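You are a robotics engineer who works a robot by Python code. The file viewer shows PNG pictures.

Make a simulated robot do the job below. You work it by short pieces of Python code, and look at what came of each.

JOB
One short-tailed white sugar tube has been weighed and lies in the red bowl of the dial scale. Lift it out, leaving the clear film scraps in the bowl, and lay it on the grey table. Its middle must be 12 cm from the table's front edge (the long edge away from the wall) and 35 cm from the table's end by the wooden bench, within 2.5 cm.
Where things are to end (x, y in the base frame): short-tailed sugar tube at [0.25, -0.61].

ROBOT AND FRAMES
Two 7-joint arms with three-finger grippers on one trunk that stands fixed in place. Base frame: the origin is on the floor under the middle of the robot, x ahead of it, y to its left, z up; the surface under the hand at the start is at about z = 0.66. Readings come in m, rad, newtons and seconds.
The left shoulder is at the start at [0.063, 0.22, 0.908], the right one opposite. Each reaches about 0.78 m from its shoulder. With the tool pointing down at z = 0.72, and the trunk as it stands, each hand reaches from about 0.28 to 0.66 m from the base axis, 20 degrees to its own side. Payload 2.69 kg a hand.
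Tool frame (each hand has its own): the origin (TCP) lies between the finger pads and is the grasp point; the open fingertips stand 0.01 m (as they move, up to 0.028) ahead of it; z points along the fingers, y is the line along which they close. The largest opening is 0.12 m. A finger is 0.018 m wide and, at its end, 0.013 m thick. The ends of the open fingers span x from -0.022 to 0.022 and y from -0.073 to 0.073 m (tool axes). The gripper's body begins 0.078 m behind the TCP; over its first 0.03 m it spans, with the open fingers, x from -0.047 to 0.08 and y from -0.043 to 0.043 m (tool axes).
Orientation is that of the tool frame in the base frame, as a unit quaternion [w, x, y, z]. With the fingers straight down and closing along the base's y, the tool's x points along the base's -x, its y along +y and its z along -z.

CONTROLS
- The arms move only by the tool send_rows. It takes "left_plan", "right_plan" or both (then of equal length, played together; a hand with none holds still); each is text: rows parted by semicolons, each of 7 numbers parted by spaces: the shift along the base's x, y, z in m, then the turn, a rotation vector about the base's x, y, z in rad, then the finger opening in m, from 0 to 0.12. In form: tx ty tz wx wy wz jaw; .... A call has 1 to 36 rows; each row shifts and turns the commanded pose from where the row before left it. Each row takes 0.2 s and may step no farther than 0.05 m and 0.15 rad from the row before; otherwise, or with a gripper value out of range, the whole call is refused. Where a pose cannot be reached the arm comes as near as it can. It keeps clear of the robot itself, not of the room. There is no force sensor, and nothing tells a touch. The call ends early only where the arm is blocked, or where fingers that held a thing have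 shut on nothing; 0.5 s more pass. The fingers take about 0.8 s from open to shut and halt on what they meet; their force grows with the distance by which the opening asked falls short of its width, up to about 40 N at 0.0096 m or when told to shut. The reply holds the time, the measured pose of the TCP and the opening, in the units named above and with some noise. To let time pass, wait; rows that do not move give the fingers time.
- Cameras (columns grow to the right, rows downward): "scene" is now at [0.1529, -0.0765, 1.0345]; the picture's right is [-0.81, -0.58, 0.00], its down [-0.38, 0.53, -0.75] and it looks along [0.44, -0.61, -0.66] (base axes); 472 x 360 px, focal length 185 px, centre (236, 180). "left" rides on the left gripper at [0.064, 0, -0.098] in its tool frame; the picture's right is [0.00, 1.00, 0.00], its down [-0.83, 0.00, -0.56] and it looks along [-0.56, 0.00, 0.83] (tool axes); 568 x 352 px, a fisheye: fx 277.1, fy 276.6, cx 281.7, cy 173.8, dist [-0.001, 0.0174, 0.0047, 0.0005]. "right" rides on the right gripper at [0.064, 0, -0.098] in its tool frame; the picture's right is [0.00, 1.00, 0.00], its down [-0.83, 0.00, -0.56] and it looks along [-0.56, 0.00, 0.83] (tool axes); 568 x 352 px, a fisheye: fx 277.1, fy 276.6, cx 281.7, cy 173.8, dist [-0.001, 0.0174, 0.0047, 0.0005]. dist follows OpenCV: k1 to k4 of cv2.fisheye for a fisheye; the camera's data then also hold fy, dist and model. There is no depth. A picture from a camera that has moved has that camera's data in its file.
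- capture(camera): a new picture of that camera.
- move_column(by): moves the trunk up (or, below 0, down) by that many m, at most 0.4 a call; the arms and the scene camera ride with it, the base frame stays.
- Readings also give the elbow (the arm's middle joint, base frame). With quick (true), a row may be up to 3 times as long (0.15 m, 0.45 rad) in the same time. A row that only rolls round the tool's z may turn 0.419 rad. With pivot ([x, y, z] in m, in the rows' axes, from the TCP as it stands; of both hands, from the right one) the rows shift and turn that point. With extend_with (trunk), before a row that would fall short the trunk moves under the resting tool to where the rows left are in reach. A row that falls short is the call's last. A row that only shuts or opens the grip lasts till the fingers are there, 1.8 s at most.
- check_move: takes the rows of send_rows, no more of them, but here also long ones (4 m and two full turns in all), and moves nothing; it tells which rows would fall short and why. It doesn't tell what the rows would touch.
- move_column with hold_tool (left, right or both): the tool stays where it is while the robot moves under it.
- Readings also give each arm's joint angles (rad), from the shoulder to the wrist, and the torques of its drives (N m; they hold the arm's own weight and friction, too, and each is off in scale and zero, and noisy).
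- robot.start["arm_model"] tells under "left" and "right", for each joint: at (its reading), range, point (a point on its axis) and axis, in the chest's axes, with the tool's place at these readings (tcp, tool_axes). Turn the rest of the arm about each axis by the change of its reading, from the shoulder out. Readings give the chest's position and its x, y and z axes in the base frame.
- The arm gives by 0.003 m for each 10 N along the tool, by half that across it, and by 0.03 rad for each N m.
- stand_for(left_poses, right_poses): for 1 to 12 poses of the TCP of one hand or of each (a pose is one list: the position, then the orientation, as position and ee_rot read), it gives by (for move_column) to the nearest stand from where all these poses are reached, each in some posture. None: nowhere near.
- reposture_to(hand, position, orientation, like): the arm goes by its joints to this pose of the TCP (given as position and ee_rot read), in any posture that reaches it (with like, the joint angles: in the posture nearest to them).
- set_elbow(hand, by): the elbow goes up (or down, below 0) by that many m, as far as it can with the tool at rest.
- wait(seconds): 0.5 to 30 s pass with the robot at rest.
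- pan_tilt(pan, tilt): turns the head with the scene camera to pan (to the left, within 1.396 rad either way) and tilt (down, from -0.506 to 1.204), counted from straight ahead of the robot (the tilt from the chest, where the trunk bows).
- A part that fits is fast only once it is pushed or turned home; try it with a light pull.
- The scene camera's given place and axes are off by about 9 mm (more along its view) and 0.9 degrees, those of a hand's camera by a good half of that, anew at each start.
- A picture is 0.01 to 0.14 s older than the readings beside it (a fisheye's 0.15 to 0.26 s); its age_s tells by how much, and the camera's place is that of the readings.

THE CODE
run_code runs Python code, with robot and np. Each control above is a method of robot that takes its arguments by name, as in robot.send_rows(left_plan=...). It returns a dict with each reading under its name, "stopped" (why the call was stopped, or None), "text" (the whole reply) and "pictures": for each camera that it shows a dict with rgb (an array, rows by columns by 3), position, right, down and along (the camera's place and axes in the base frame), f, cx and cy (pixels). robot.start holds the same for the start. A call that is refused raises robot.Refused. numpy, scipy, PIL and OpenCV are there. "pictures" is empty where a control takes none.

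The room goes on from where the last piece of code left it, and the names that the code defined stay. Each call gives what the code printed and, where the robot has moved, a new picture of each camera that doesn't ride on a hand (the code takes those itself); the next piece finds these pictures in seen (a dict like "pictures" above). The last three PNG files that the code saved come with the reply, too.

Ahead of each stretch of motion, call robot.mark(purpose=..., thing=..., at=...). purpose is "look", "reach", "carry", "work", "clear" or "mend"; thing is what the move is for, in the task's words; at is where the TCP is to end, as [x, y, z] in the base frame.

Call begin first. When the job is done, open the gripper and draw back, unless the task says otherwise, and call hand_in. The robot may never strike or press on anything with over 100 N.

Request:
begin()

```text
The code runs in /workdir/runs/start0.
time: 0.0
left_position: [0.3421, -0.0193, 1.0346]
left_ee_rot: [0.001, 0.0, 1.0, -0.001]
left_gripper_width: 0.1202
left_joint angles: [2.96, 0.037, 1.681, 1.114, -0.826, -2.0, 1.295]
left_joint torques: [11.07, 4.41, 3.07, -3.46, -0.06, -0.08, -0.04]
left_elbow: [0.2572, 0.2044, 1.1251]
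right_position: [0.3636, -0.4292, 1.0378]
right_ee_rot: [0.001, -0.001, 1.0, 0.0]
right_gripper_width: 0.12
right_joint angles: [2.96, -0.106, -1.628, 1.114, 0.836, -2.011, -1.206]
right_joint torques: [10.53, -3.24, -4.27, -3.65, 0.01, 0.03, -0.08]
right_elbow: [0.2605, -0.2156, 1.1271]
trunk travel left (down, up): [-0.28, 0.158]
chest position: [0.0464, -0.0004, 0.9207]
chest axes: [[0.8475, -0.0002, -0.5308], [0.0002, 1.0, 0.0], [0.5308, -0.0001, 0.8475]]
head pan, tilt: [-0.951, 0.716]
at 0 s; pictures: scene
```

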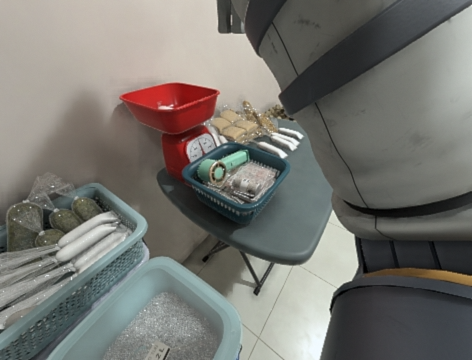

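```python
from PIL import Image
import cv2
print(robot.start.keys())
print(robot.start['text'])
print(robot.start['arm_model'])
def save(p,name,s=3):
    im=Image.fromarray(p['rgb']); im=im.resize((im.width*s,im.height*s),Image.LANCZOS); im.save(name)
P={}
for c in ['scene','left','right']:
    r=robot.capture(camera=c); p=r['pictures'][c]; P[c]=p
    print(c,{k:v for k,v in p.items() if k!='rgb'})
    save(p,c+'0.png',2 if c!='scene' else 3)
```

```text
dict_keys(['stopped', 'text', 'time', 'left_position', 'left_ee_rot', 'left_gripper_width', 'left_joint angles', 'left_joint torques', 'left_elbow', 'right_position', 'right_ee_rot', 'right_gripper_width', 'right_joint angles', 'right_joint torques', 'right_elbow', 'trunk travel left (down, up)', 'chest position', 'chest axes', 'head pan, tilt', 'pictures', 'arm_model'])
time: 0.0
left_position: [0.3421, -0.0193, 1.0346]
left_ee_rot: [0.001, 0.0, 1.0, -0.001]
left_gripper_width: 0.1202
left_joint angles: [2.96, 0.037, 1.681, 1.114, -0.826, -2.0, 1.295]
left_joint torques: [11.07, 4.41, 3.07, -3.46, -0.06, -0.08, -0.04]
left_elbow: [0.2572, 0.2044, 1.1251]
right_position: [0.3636, -0.4292, 1.0378]
right_ee_rot: [0.001, -0.001, 1.0, 0.0]
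right_gripper_width: 0.12
right_joint angles: [2.96, -0.106, -1.628, 1.114, 0.836, -2.011, -1.206]
right_joint torques: [10.53, -3.24, -4.27, -3.65, 0.01, 0.03, -0.08]
right_elbow: [0.2605, -0.2156, 1.1271]
trunk travel left (down, up): [-0.28, 0.158]
chest position: [0.0464, -0.0004, 0.9207]
chest axes: [[0.8475, -0.0002, -0.5308], [0.0002, 1.0, 0.0], [0.5308, -0.0001, 0.8475]]
head pan, tilt: [-0.951, 0.716]
{'left': {'at': [2.96008, 0.03752, 1.68128, 1.11335, -0.82606, -1.99997, 1.29469], 'range': [[-1.15192, 2.96706], [-0.40143, 2.56563], [-2.56563, 2.56563], [0.03491, 2.51327], [-2.86234, 2.86234], [-2.00713, 2.00713], [-3.00197, 3.00197]], 'point': [[0.02, 0.1542, 0.0], [0.02, 0.2202, 0.0], [0.0358, 0.2235, 0.0859], [0.0697, 0.203, 0.2878], [0.0745, 0.1411, 0.3538], [0.0724, -0.0187, 0.4424], [0.1017, -0.0188, 0.3958]], 'axis': [[0.0, -1.0, 0.0], [-0.9836, 0.0, 0.1806], [-0.1805, -0.0375, -0.9829], [0.9783, -0.1101, -0.1754], [0.0115, 0.8746, -0.4848], [-0.8152, -0.2725, -0.5111], [-0.5314, 0.0008, 0.8471]], 'slides': [False, False, False, False, False, False, False], 'tcp': [0.1896, -0.0189, 0.2557], 'tool_axes': [[-0.8471, 0.0, -0.5314], [0.0005, 1.0, -0.0006], [0.5314, -0.0008, -0.8471]]}, 'right': {'at': [2.96008, -0.10629, -1.62804, 1.11422, 0.83584, -2.0101, -1.20602], 'range': [[-1.15192, 2.96706], [-0.40143, 2.56563], [-2.56563, 2.56563], [0.03491, 2.51327], [-2.86234, 2.86234], [-2.00713, 2.00713], [-3.00197, 3.00197]], 'point': [[0.02, -0.1542, 0.0], [0.02, -0.2202, 0.0], [0.0357, -0.211, 0.0854], [0.0712, -0.2174, 0.288], [0.0802, -0.275, 0.3574], [0.0886, -0.4293, 0.455], [0.1179, -0.4294, 0.4085]], 'axis': [[0.0, -1.0, 0.0], [0.9836, 0.0, -0.1806], [0.1796, 0.1061, 0.978], [0.983, -0.0568, -0.1743], [0.0459, -0.8442, 0.534], [-0.7909, -0.3572, -0.4969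], [0.5328, -0.0026, -0.8462]], 'slides': [False, False, False, False, False, False, False], 'tcp': [0.206, -0.4299, 0.2685], 'tool_axes': [[-0.8462, -0.0005, -0.5328], [0.0009, 1.0, -0.0025], [0.5328, -0.0026, -0.8462]]}}
scene {'position': array([ 0.1529, -0.0765,  1.0345]), 'right': array([-0.8141, -0.5808,  0.    ]), 'down': array([-0.3813,  0.5345, -0.7543]), 'along': array([ 0.4381, -0.614 , -0.6566]), 'f': 184.6, 'cx': 236.0, 'cy': 180.0, 'age_s': 0.036}
left {'position': array([ 0.2794, -0.0195,  1.1334]), 'right': array([ 0.0038,  1.    , -0.0015]), 'down': array([ 0.8321, -0.0024,  0.5547]), 'along': array([ 0.5546, -0.0033, -0.8321]), 'f': 277.1, 'cx': 281.7, 'cy': 173.8, 'fy': 276.6, 'dist': array([-0.001 ,  0.0174,  0.0047,  0.0005]), 'model': 'fisheye', 'age_s': 0.237}
right {'position': array([ 0.2995, -0.4301,  1.1352]), 'right': array([-0.0064,  1.    , -0.0012]), 'down': array([0.8298, 0.006 , 0.5581]), 'along': array([ 0.5581,  0.0026, -0.8298]), 'f': 277.1, 'cx': 281.7, 'cy': 173.8, 'fy': 276.6, 'dist': array([-0.001 ,  0.0174,  0.0047,  0.0005]), 'model': 'fisheye', 'age_s': 0.245}
at 0 s; pictures: scene0.png, left0.png, right0.png
```

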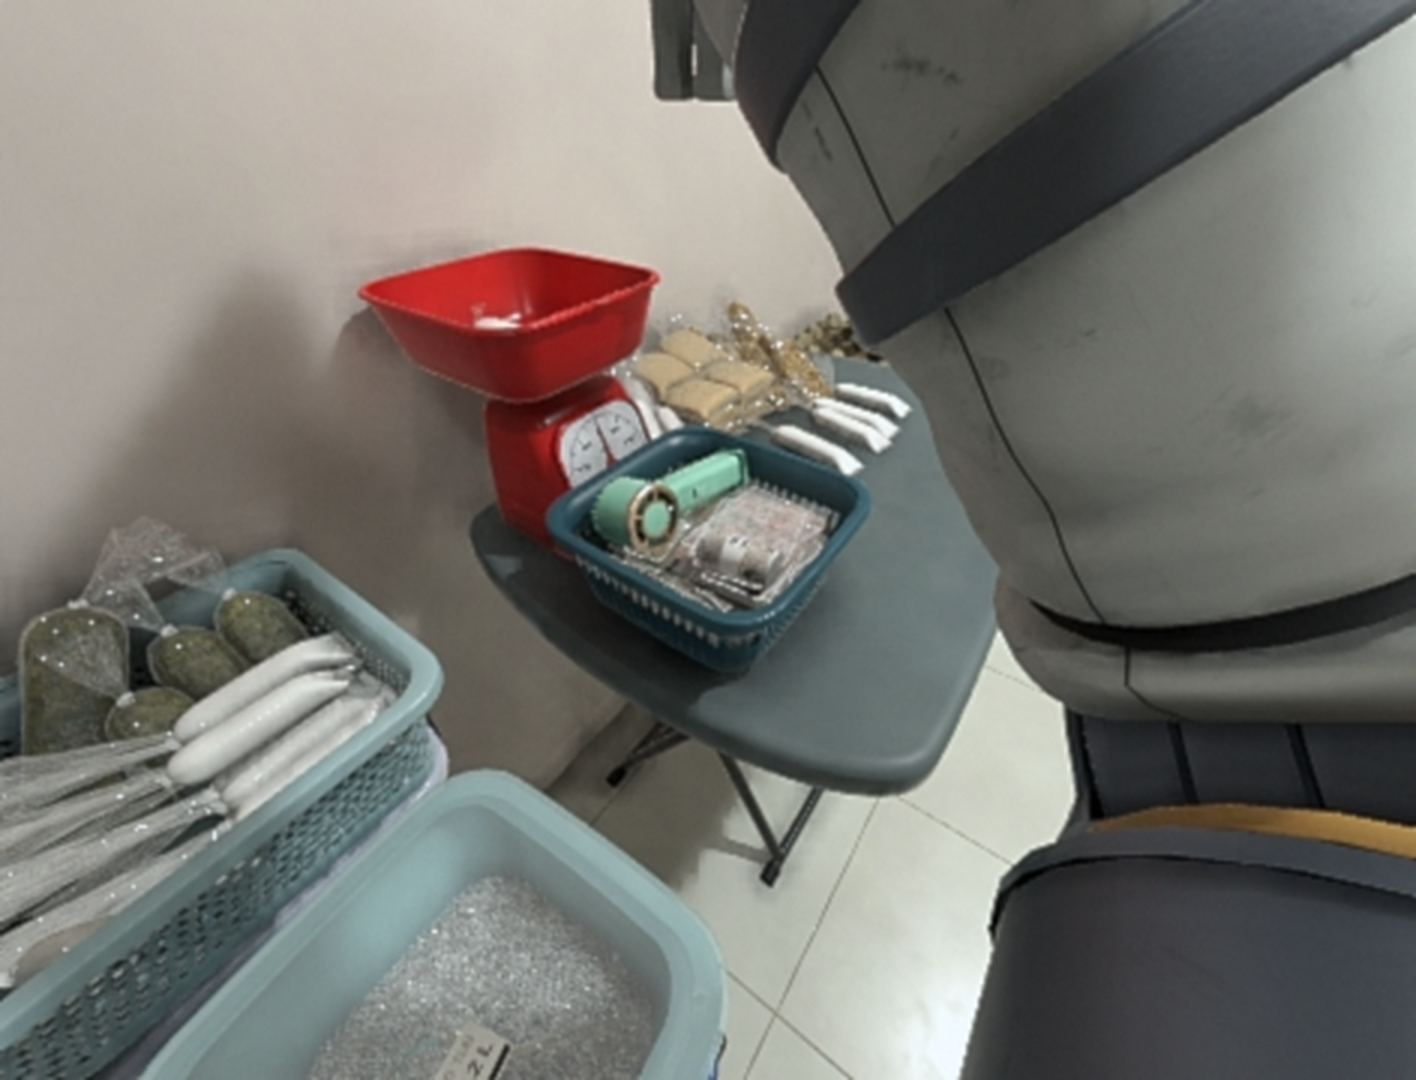

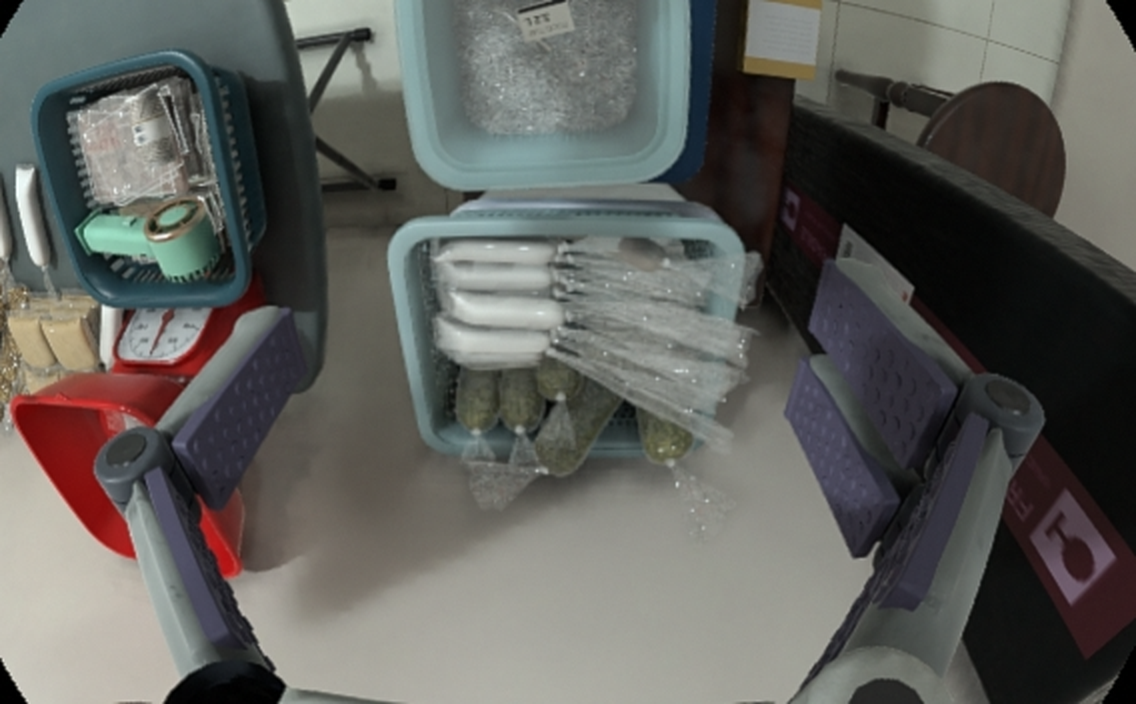

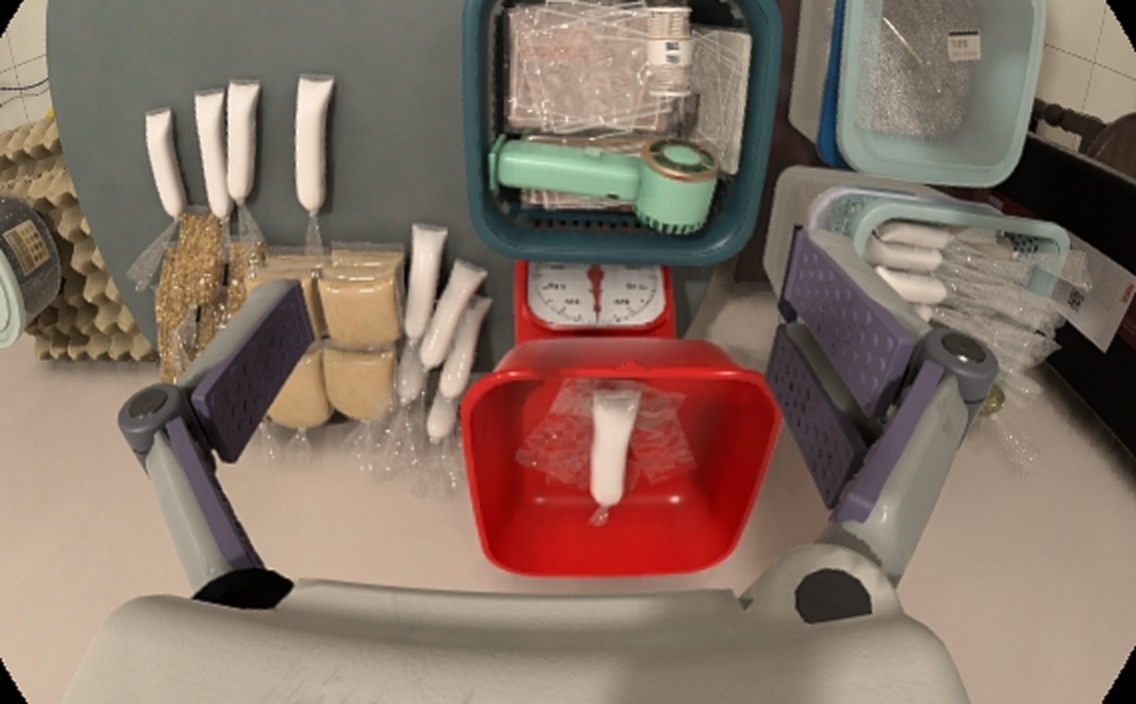

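```python
def crop(p,box,s,name,grid=None):
    im=Image.fromarray(p['rgb']).crop(box); im=im.resize((im.width*s,im.height*s),Image.BICUBIC)
    if grid:
        from PIL import ImageDraw
        d=ImageDraw.Draw(im)
        for x in range((box[0]//grid+1)*grid,box[2],grid):
            X=(x-box[0]+0.5)*s; d.line([(X,0),(X,8)],fill=(255,255,0)); d.text((X+2,8),str(x),fill=(255,255,0))
        for y in range((box[1]//grid+1)*grid,box[3],grid):
            Y=(y-box[1]+0.5)*s; d.line([(0,Y),(8,Y)],fill=(255,255,0)); d.text((10,Y-5),str(y),fill=(255,255,0))
    im.save(name)
def avg(c,n=8):
    ps=[robot.capture(camera=c)['pictures'][c] for i in range(n)]
    p=dict(ps[-1]); p['rgb']=np.clip(np.mean([q['rgb'].astype(float) for q in ps],0),0,255).astype(np.uint8)
    for k in ['position','right','down','along']: p[k]=np.mean([q[k] for q in ps],0)
    return p
for c in P: P[c]=avg(c,4)
crop(P['right'],(220,150,400,300),7,'a.png',10)
crop(P['scene'],(110,70,240,160),9,'b.png',10)
crop(P['left'],(0,140,180,300),6,'c.png',10)
```

```text
at 0 s; pictures: a.png, b.png, c.png
```

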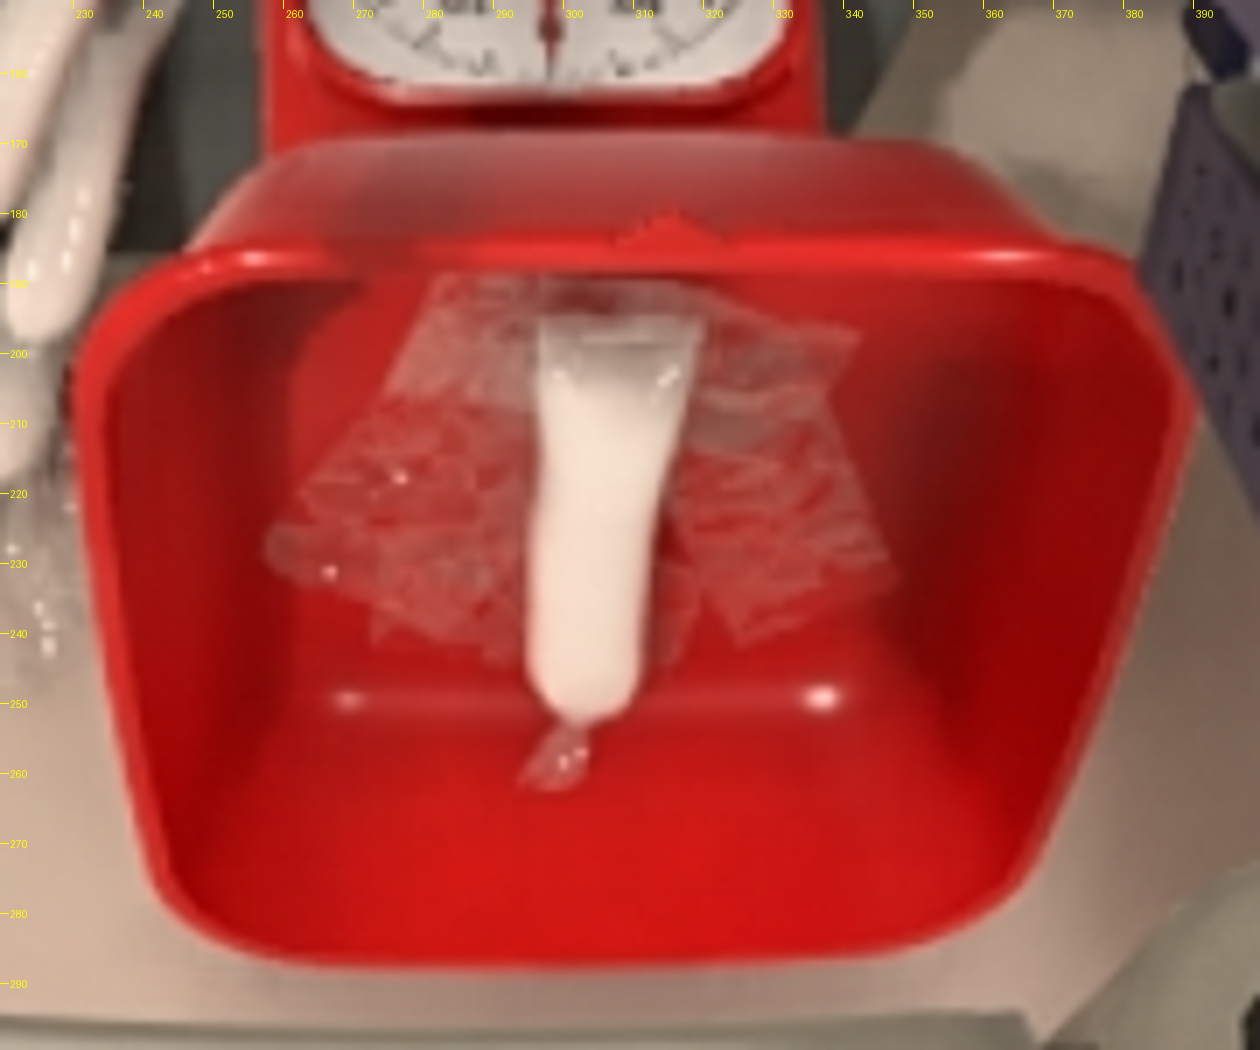

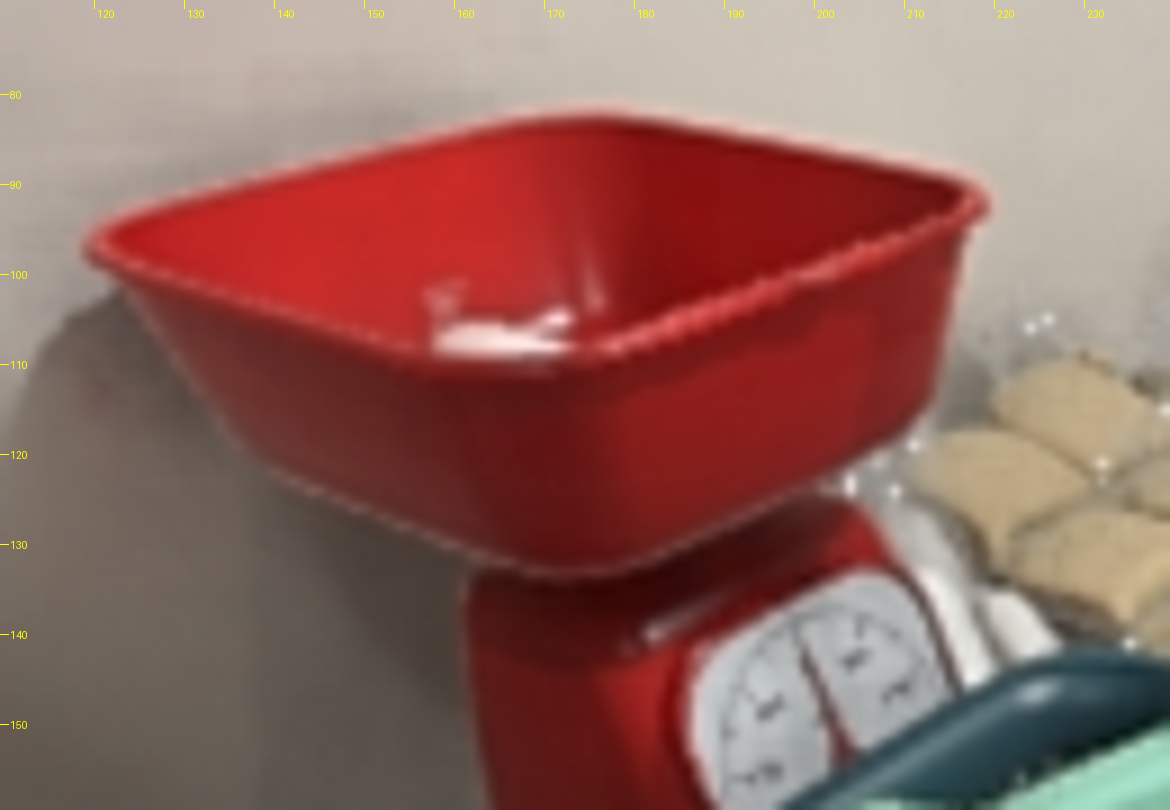

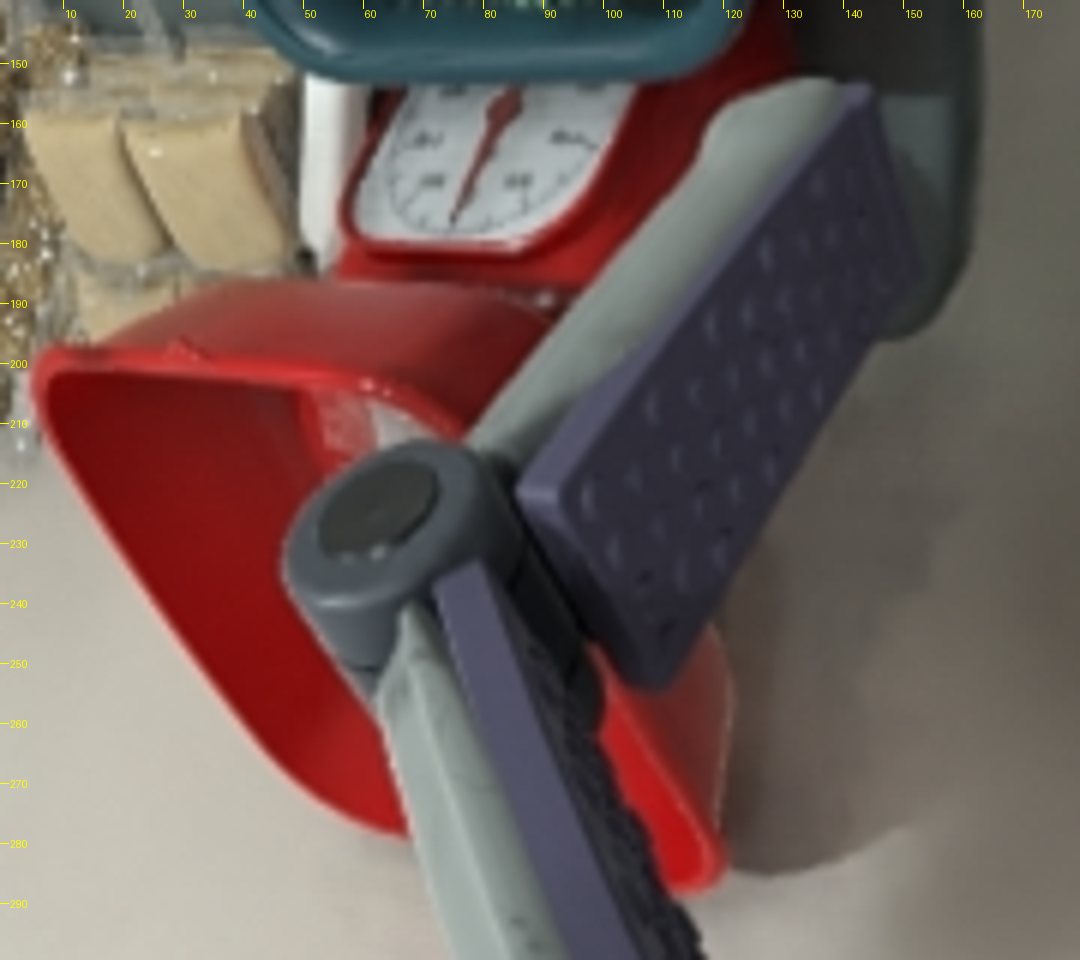

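```python
def ray(p,u,v):
    if p.get('model')=='fisheye':
        K=np.array([[p['f'],0,p['cx']],[0,p['fy'],p['cy']],[0,0,1.]])
        xd=(u-p['cx'])/p['f']; yd=(v-p['cy'])/p['fy']; rd=np.hypot(xd,yd); k=p['dist']; th=rd
        for i in range(30): th=rd/(1+k[0]*th**2+k[1]*th**4+k[2]*th**6+k[3]*th**8)
        s=np.sin(th)/max(rd,1e-9); c=np.array([xd*s,yd*s,np.cos(th)])
    else:
        c=np.array([(u-p['cx'])/p['f'],(v-p['cy'])/p['f'],1.])
    d=c[0]*p['right']+c[1]*p['down']+c[2]*p['along']
    return np.array(p['position']),d/np.linalg.norm(d)
def proj(p,X):
    X=np.atleast_2d(X)-p['position']; c=np.stack([X@p['right'],X@p['down'],X@p['along']],1)
    if p.get('model')=='fisheye':
        r=np.hypot(c[:,0],c[:,1]); th=np.arctan2(r,c[:,2]); k=p['dist']
        rd=th*(1+k[0]*th**2+k[1]*th**4+k[2]*th**6+k[3]*th**8)
        return np.stack([p['cx']+p['f']*rd*c[:,0]/r,p['cy']+p['fy']*rd*c[:,1]/r],1)
    return np.stack([p['cx']+p['f']*c[:,0]/c[:,2],p['cy']+p['f']*c[:,1]/c[:,2]],1)
def tri(obs):
    A=np.zeros((3,3));b=np.zeros(3)
    for p,u,v in obs:
        o,d=ray(p,u,v); M=np.eye(3)-np.outer(d,d); A+=M; b+=M@o
    X=np.linalg.solve(A,b)
    return X.round(4),[ (proj(p,X)[0]-[u,v]).round(1) for p,u,v in obs]
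def onz(p,u,v,z):
    o,d=ray(p,u,v); return (o+d*(z-o[2])/d[2]).round(4)
S,L,R=P['scene'],P['left'],P['right']
print('spout',tri([(R,314.5,180),(L,29,196)]))
print('knot',tri([(R,302,253),(S,159,104.5)]))
print('flat corner',tri([(R,296,195),(L,62,207)]))
print('needle tip',tri([(R,298,161),(L,75,177),(S,198.5,140)]))
crop(R,(50,20,260,200),6,'a.png',10)
crop(S,(200,90,340,280),6,'b.png',10)
crop(L,(0,0,180,160),6,'c.png',10)
```

```text
spout (array([ 0.4669, -0.3951,  0.9037]), [array([0.2, 3.3]), array([-0.1, -2.3])])
knot (array([ 0.6518, -0.394 ,  0.8461]), [array([0.7, 1.4]), array([0.8, 0.6])])
flat corner (array([ 0.5361, -0.4093,  0.8437]), [array([0.2, 3.7]), array([-0.1, -2.8])])
needle tip (array([ 0.5171, -0.4051,  0.7784]), [array([-0.4,  0.6]), array([ 3.1, -2.3]), array([ 0.7, -2.3])])
at 0 s; pictures: a.png, b.png, c.png
```

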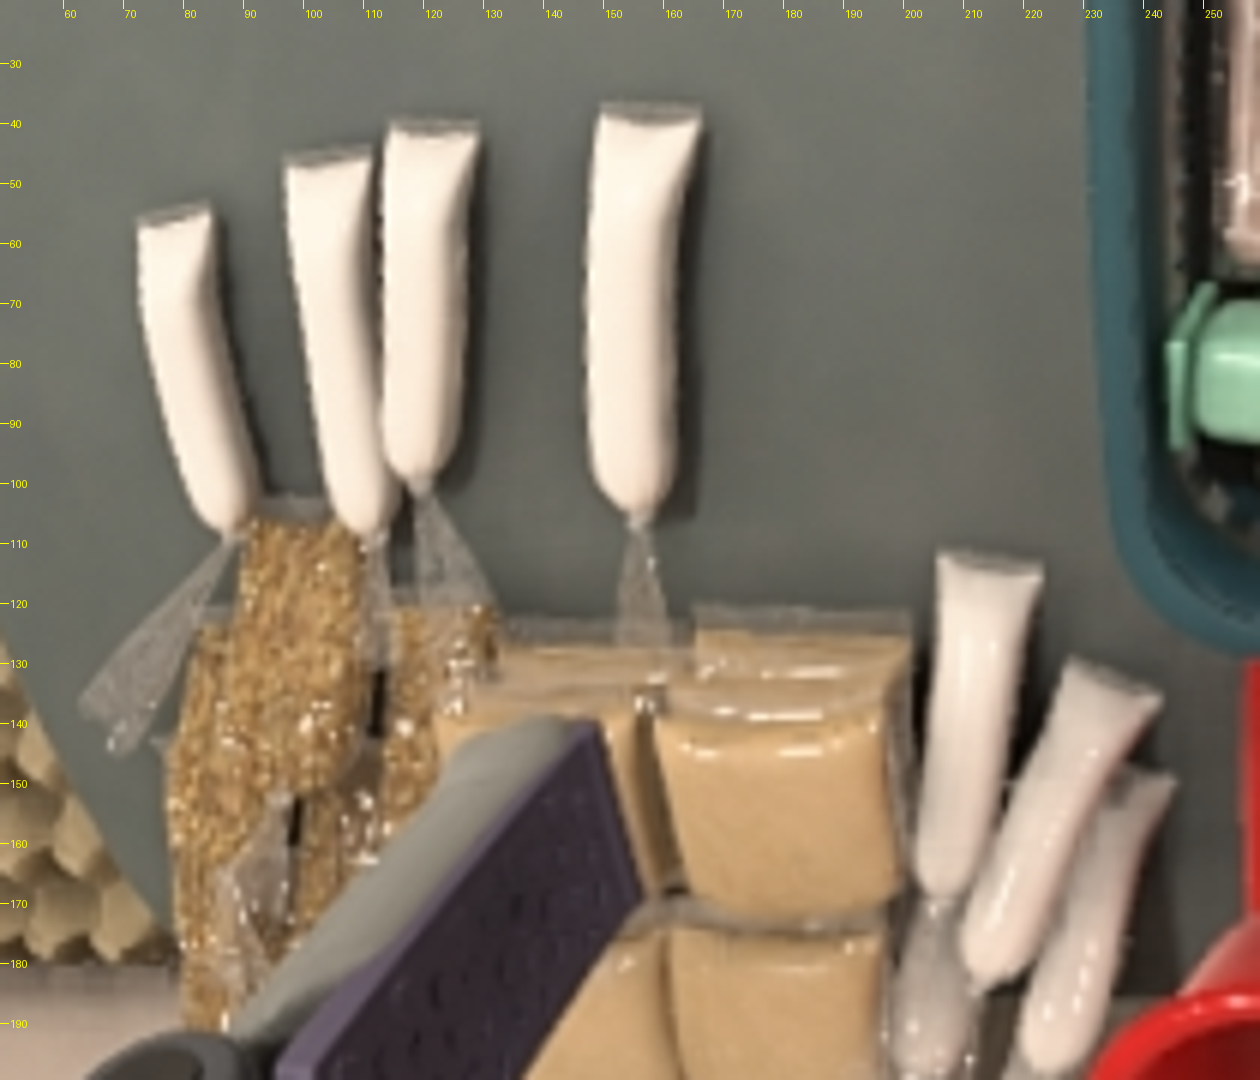

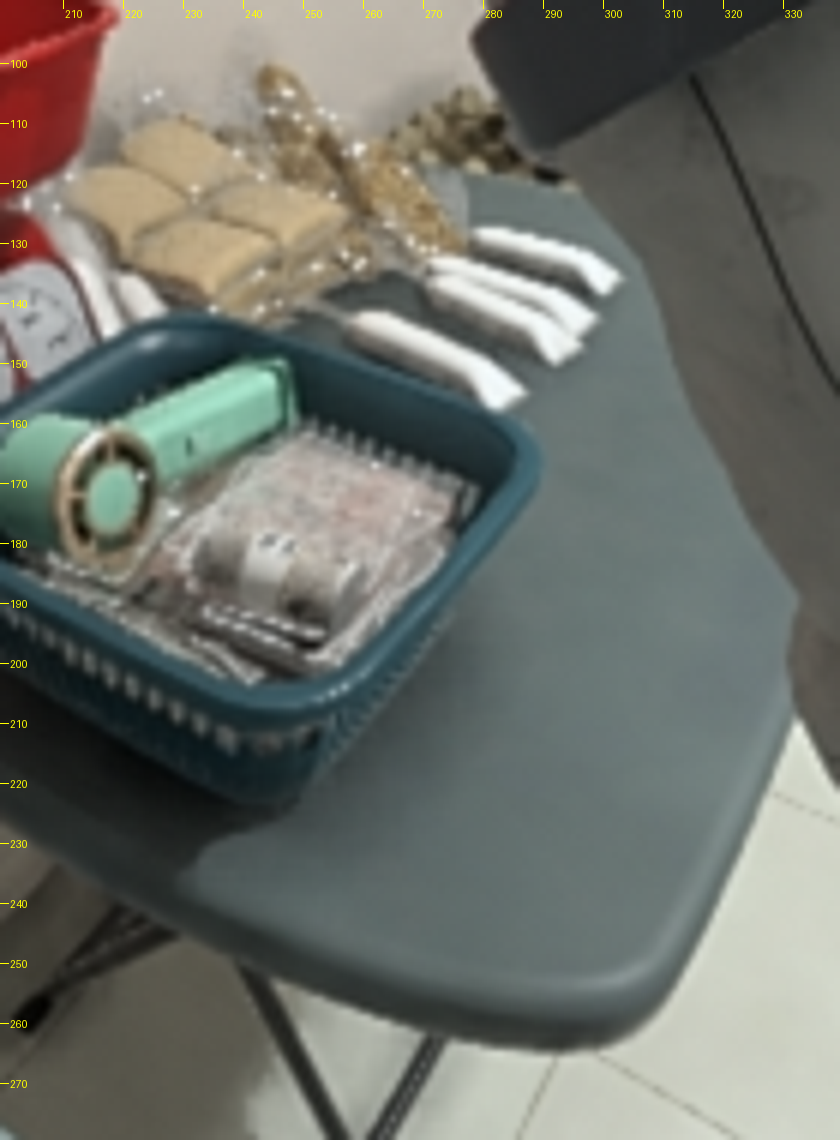

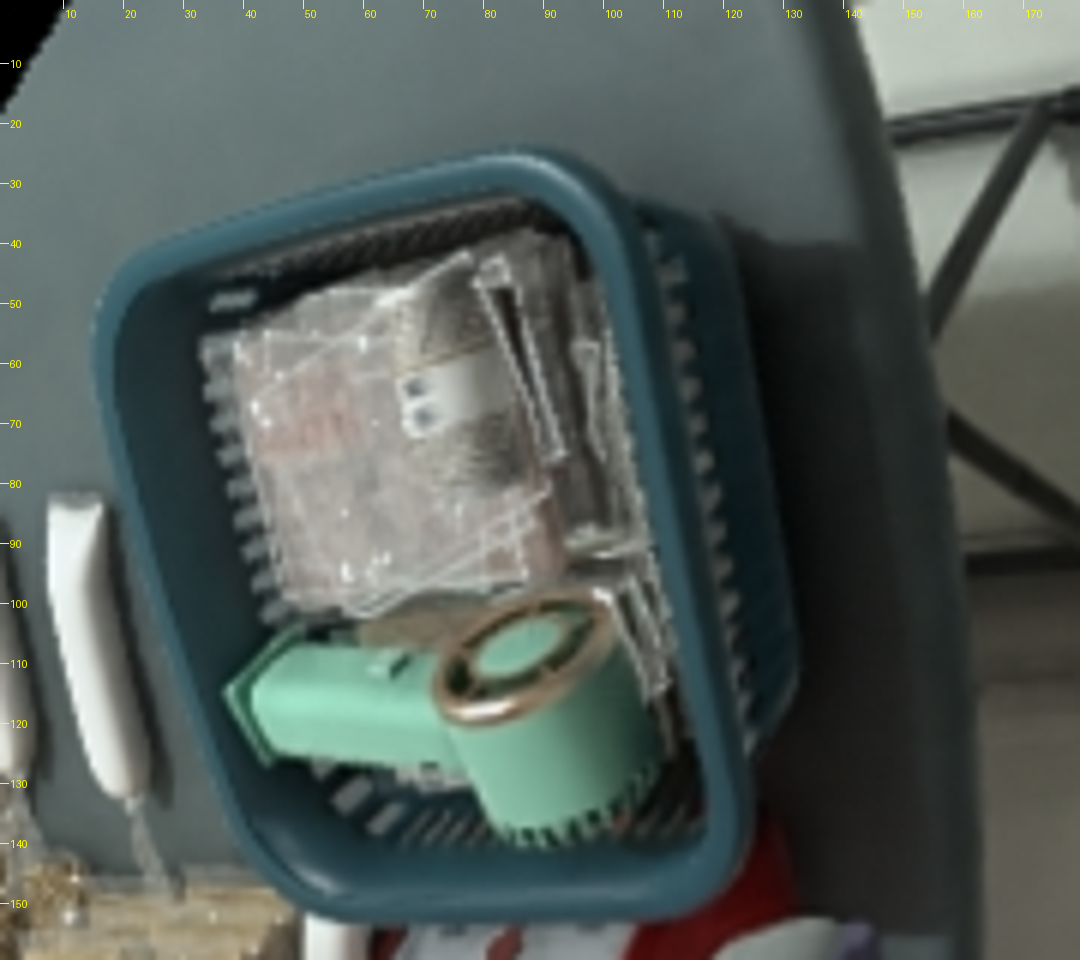

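```python
print('t4 corner a',tri([(R,149.5,37),(L,8,82),(S,287.5,154.5)]))
print('t4 corner b',tri([(R,166.5,37),(L,17,82),(S,282.5,158.5)]))
print('t4 knot',tri([(R,155.7,106),(L,21.5,133.5),(S,257,142.5)]))
print('fan centre',tri([(R,340,78),(L,86,108),(S,218.5,172)]))
print('t1 corner a',tri([(R,72,55),(S,304,135.5)]))
for z in [0.66,0.65]:
    print('front edge',[onz(S,u,v,z) for u,v in [(331,208),(322,230),(312,252)]])
    print('end edge',[onz(S,u,v,z) for u,v in [(290,260),(260,253),(230,240),(200,221),(160,185)]])
    print('end edge L',[onz(L,u,v,z) for u,v in [(140,5),(152,50),(159,100),(161,150)]])
print('rim',[onz(R,u,v,0.90) for u,v in [(256,186),(300,186),(363,186),(381,190),(389,207),(378,245),(366,276),(345,286),(300,288),(260,288),(241,277),(235,245),(231,205),(238,192)]])
print('tube',[onz(R,u,v,0.84) for u,v in [(296.5,195),(320,195),(297,213),(315.5,213),(295,228),(312.5,228),(294.5,243),(311.3,243),(302,252.5)]])
print(proj(S,[0.25,-0.61,0.66]),proj(R,[0.25,-0.61,0.66]),proj(L,[0.25,-0.61,0.66]))
```

```text
t4 corner a (array([ 0.331 , -0.6625,  0.6604]), [array([0.3, 0.5]), array([ 2.2, -0.2]), array([ 1.3, -1.2])])
t4 corner b (array([ 0.3362, -0.6304,  0.6581]), [array([0.4, 1. ]), array([ 2. , -0.6]), array([ 1.2, -1.2])])
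t4 knot (array([ 0.4635, -0.6677,  0.667 ]), [array([0.5, 1.2]), array([ 2.9, -1. ]), array([ 1.6, -1.7])])
fan centre (array([ 0.3954, -0.347 ,  0.7519]), [array([0.2, 1.6]), array([ 2.5, -1.7]), array([ 1.2, -1.6])])
t1 corner a (array([ 0.3389, -0.8592,  0.647 ]), [array([0.6, 0.8]), array([ 0.5, -0. ])])
front edge [array([ 0.1341, -0.4805,  0.66  ]), array([ 0.1336, -0.3983,  0.66  ]), array([ 0.1349, -0.3304,  0.66  ])]
end edge [array([ 0.1661, -0.2868,  0.66  ]), array([ 0.2241, -0.264 ,  0.66  ]), array([ 0.2944, -0.2515,  0.66  ]), array([ 0.3856, -0.2501,  0.66  ]), array([ 0.5749, -0.2759,  0.66  ])]
end edge L [array([ 0.2448, -0.2637,  0.66  ]), array([ 0.3298, -0.2505,  0.66  ]), array([ 0.4265, -0.2524,  0.66  ]), array([ 0.5348, -0.2713,  0.66  ])]
front edge [array([ 0.1336, -0.4913,  0.65  ]), array([ 0.1331, -0.4069,  0.65  ]), array([ 0.1344, -0.3372,  0.65  ])]
end edge [array([ 0.1665, -0.2924,  0.65  ]), array([ 0.226, -0.269,  0.65 ]), array([ 0.2981, -0.2562,  0.65  ]), array([ 0.3919, -0.2547,  0.65  ]), array([ 0.5862, -0.2812,  0.65  ])]
end edge L [array([ 0.2441, -0.2688,  0.65  ]), array([ 0.3309, -0.2554,  0.65  ]), array([ 0.4296, -0.2573,  0.65  ]), array([ 0.5402, -0.2767,  0.65  ])]
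rim [array([ 0.4735, -0.4565,  0.9   ]), array([ 0.4731, -0.4099,  0.9   ]), array([ 0.4731, -0.3409,  0.9   ]), array([ 0.4787, -0.3185,  0.9   ]), array([ 0.5042, -0.3021,  0.9   ]), array([ 0.5717, -0.2998,  0.9   ]), array([ 0.6437, -0.3004,  0.9   ]), array([ 0.6686, -0.3291,  0.9   ]), array([ 0.6699, -0.3998,  0.9   ]), array([ 0.6706, -0.4615,  0.9   ]), array([ 0.6415, -0.4881,  0.9   ]), array([ 0.5687, -0.4887,  0.9   ]), array([ 0.5005, -0.4862,  0.9   ]), array([ 0.4818, -0.4765,  0.9   ])]
tube [array([ 0.5326, -0.4089,  0.84  ]), array([ 0.5326, -0.3767,  0.84  ]), array([ 0.5656, -0.4068,  0.84  ]), array([ 0.5657, -0.3802,  0.84  ]), array([ 0.5962, -0.4086,  0.84  ]), array([ 0.5964, -0.3821,  0.84  ]), array([ 0.6303, -0.408 ,  0.84  ]), array([ 0.6306, -0.3812,  0.84  ]), array([ 0.6542, -0.3948,  0.84  ])]
[[305.16678444 168.10459948]] [[173.49522111 -11.65138481]] [[13.92090752 44.370265  ]]
at 0 s; pictures: none, as the robot has not moved
```

```python
from scipy.spatial.transform import Rotation as Rot
def q2R(q): return Rot.from_quat([q[1],q[2],q[3],q[0]])
def R2q(r):
    q=r.as_quat(); return [float(q[3]),float(q[0]),float(q[1]),float(q[2])]
DOWN=q2R([0,0,1,0])
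def ori(lean=0,yaw=0): return Rot.from_euler('z',yaw,degrees=True)*Rot.from_euler('y',-lean,degrees=True)*DOWN
print(ori(10).as_matrix().round(2))
print('back edge',onz(R,241,186,0.66),onz(L,147,196,0.66))
for lean in [0,5,10,15]:
    poses=[[0.595,-0.394,0.855]+R2q(ori(lean)),[0.58,-0.394,0.96]+R2q(ori(lean)),[0.25,-0.61,0.69]+R2q(ori(0))]
    print(lean,robot.stand_for(right_poses=poses)['text'])
    for p in poses: print('   ',robot.stand_for(right_poses=[p])['text'])
p0=np.array(robot.start['right_position'])
for lean in [0,5,10,15]:
    d=np.array([0.595-0.1*np.sin(np.radians(lean)),-0.394,0.96])-p0
    print(lean,robot.check_move(right_plan=f"{d[0]} {d[1]} {d[2]} 0 {-np.radians(lean)} 0 0.06; {0.1*np.sin(np.radians(lean))} 0 -0.105 0 0 0 0.06")['text'])
```

```text
[[-0.98  0.    0.17]
 [ 0.    1.    0.  ]
 [-0.17  0.   -0.98]]
back edge [ 0.6514 -0.5158  0.66  ] [ 0.6575 -0.3416  0.66  ]
0 by: None
    by: None
    by: None
    by: 0.0
5 by: None
    by: None
    by: None
    by: 0.0
10 by: None
    by: None
    by: None
    by: 0.0
15 by: None
    by: 0.0
    by: None
    by: 0.0
0 right hand would fall short: row 1, 2 (row 1: joint 6 at its end (1 is at the shoulder); short by 0.107 m and 0.0 rad; no clear posture reaches the last pose from here; it does with the tool turned by [0.0, -0.524, 0.0] rad about the base axes; with extend_with the robot looks for a place from which the rows are in reach)
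5 right hand would fall short: row 1, 2 (row 1: joint 6 at its end (1 is at the shoulder); short by 0.068 m and 0.017 rad; the last pose is in reach with the trunk moved by 0.05 m; with extend_with the robot looks for a place from which the rows are in reach)
10 right hand would fall short: row 1 (row 1: the arm is stretched; short by 0.018 m and 0.017 rad; another posture of the arm reaches the last pose; with extend_with the robot looks for a place from which the rows are in reach)
15 every row is in reach
at 0 s; pictures: scene
```

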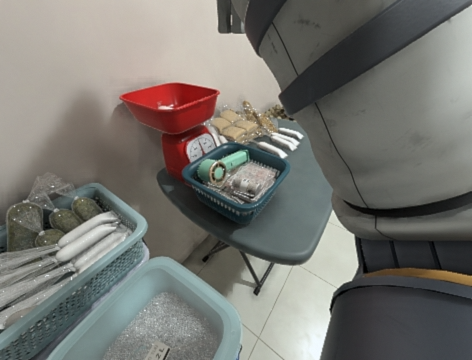

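```python
from scipy.interpolate import CubicSpline, PchipInterpolator
from scipy.spatial.transform import Slerp
st=robot.start
cur={'p':np.array(st['right_position']),'r':q2R(st['right_ee_rot']),'j':0.12}
def ease(n):
    t=np.arange(1,n+1)/n; return 0.5*(3*t**2-2*t**3)+0.5*(t-np.sin(2*np.pi*t)/(2*np.pi)*0.6)
def rows_from(ps,rs,js):
    out=[];p=cur['p'];r=cur['r']
    for P_,R_,J in zip(ps,rs,js):
        d=P_-p; w=(R_*r.inv()).as_rotvec()
        assert np.linalg.norm(d)<0.05 and np.linalg.norm(w)<0.15,(d,w)
        out.append(' '.join(f'{x:.5f}' for x in [*d,*w,J])); p=P_; r=R_
    return '; '.join(out)
def line(p,r,j,n):
    s=ease(n); p=np.array(p,float); w=(r*cur['r'].inv()).as_rotvec()
    return [cur['p']+(p-cur['p'])*a for a in s],[Rot.from_rotvec(w*a)*cur['r'] for a in s],[cur['j']+(j-cur['j'])*min(1,(i+1)/(0.7*n)) for i in range(n)]
def go(tr):
    global last
    last=robot.send_rows(right_plan=rows_from(*tr))
    cur.update(p=np.array(tr[0][-1]),r=tr[1][-1],j=tr[2][-1])
    print('stopped:',last['stopped']); print('\n'.join(l for l in last['text'].split('\n') if not l.startswith('left')))
    return last
pre=[0.560,-0.394,0.960]
tr=line(pre,ori(15),0.056,10)
print(robot.check_move(right_plan=rows_from(*tr))['text'])
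robot.mark(purpose='reach',thing='short-tailed sugar tube',at=pre)
go(tr)
R1=avg('right',4); S1=avg('scene',4); st1=last
save(R1,'a.png',2)
```

```text
every row is in reach
stopped: None
time: 2.5
right_position: [0.5609, -0.3937, 0.9592]
right_ee_rot: [0.129, -0.001, 0.992, 0.0]
right_gripper_width: 0.0564
right_joint angles: [2.728, -0.023, -1.415, 0.742, 1.234, -1.721, -0.719]
right_joint torques: [14.96, -2.97, -3.88, -2.73, 0.32, 0.41, -0.1]
right_elbow: [0.3096, -0.24, 1.0702]
right joints allow a turn about the tool's z of: [3.665, -2.269]
trunk travel left (down, up): [-0.28, 0.158]
chest position: [0.0464, -0.0004, 0.9203]
chest axes: [[0.8473, 0.0, -0.5312], [0.0, 1.0, -0.0001], [0.5312, 0.0001, 0.8473]]
head pan, tilt: [-0.951, 0.716]
at 3 s; pictures: scene, a.png
```

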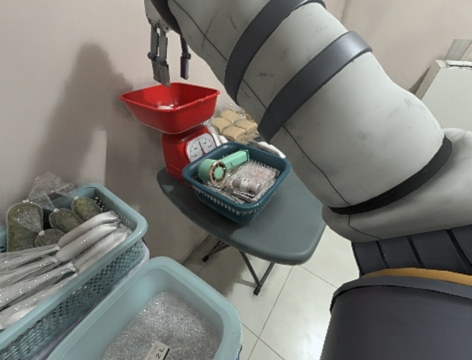

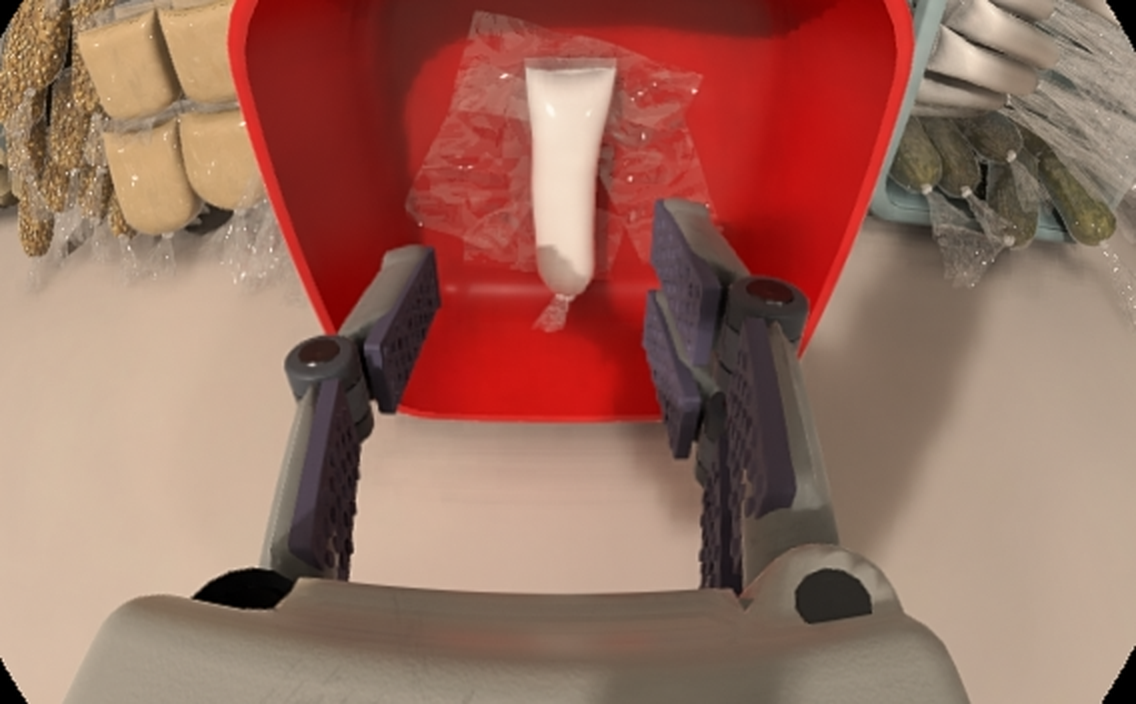

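```python
print({k:v for k,v in R1.items() if k!='rgb'})
crop(R1,(190,0,370,180),7,'a.png',10)
crop(R,(250,180,355,270),12,'b.png',5)
crop(S1,(110,20,240,160),8,'c.png',10)
```

```text
{'position': array([ 0.4736, -0.3965,  1.037 ]), 'right': array([-0.0062,  1.    , -0.0029]), 'down': array([0.6603, 0.0063, 0.7509]), 'along': array([ 0.751 ,  0.0027, -0.6603]), 'f': 277.1, 'cx': 281.7, 'cy': 173.8, 'fy': 276.6, 'dist': array([-0.001 ,  0.0174,  0.0047,  0.0005]), 'model': 'fisheye', 'age_s': 0.229}
at 3 s; pictures: a.png, b.png, c.png
```

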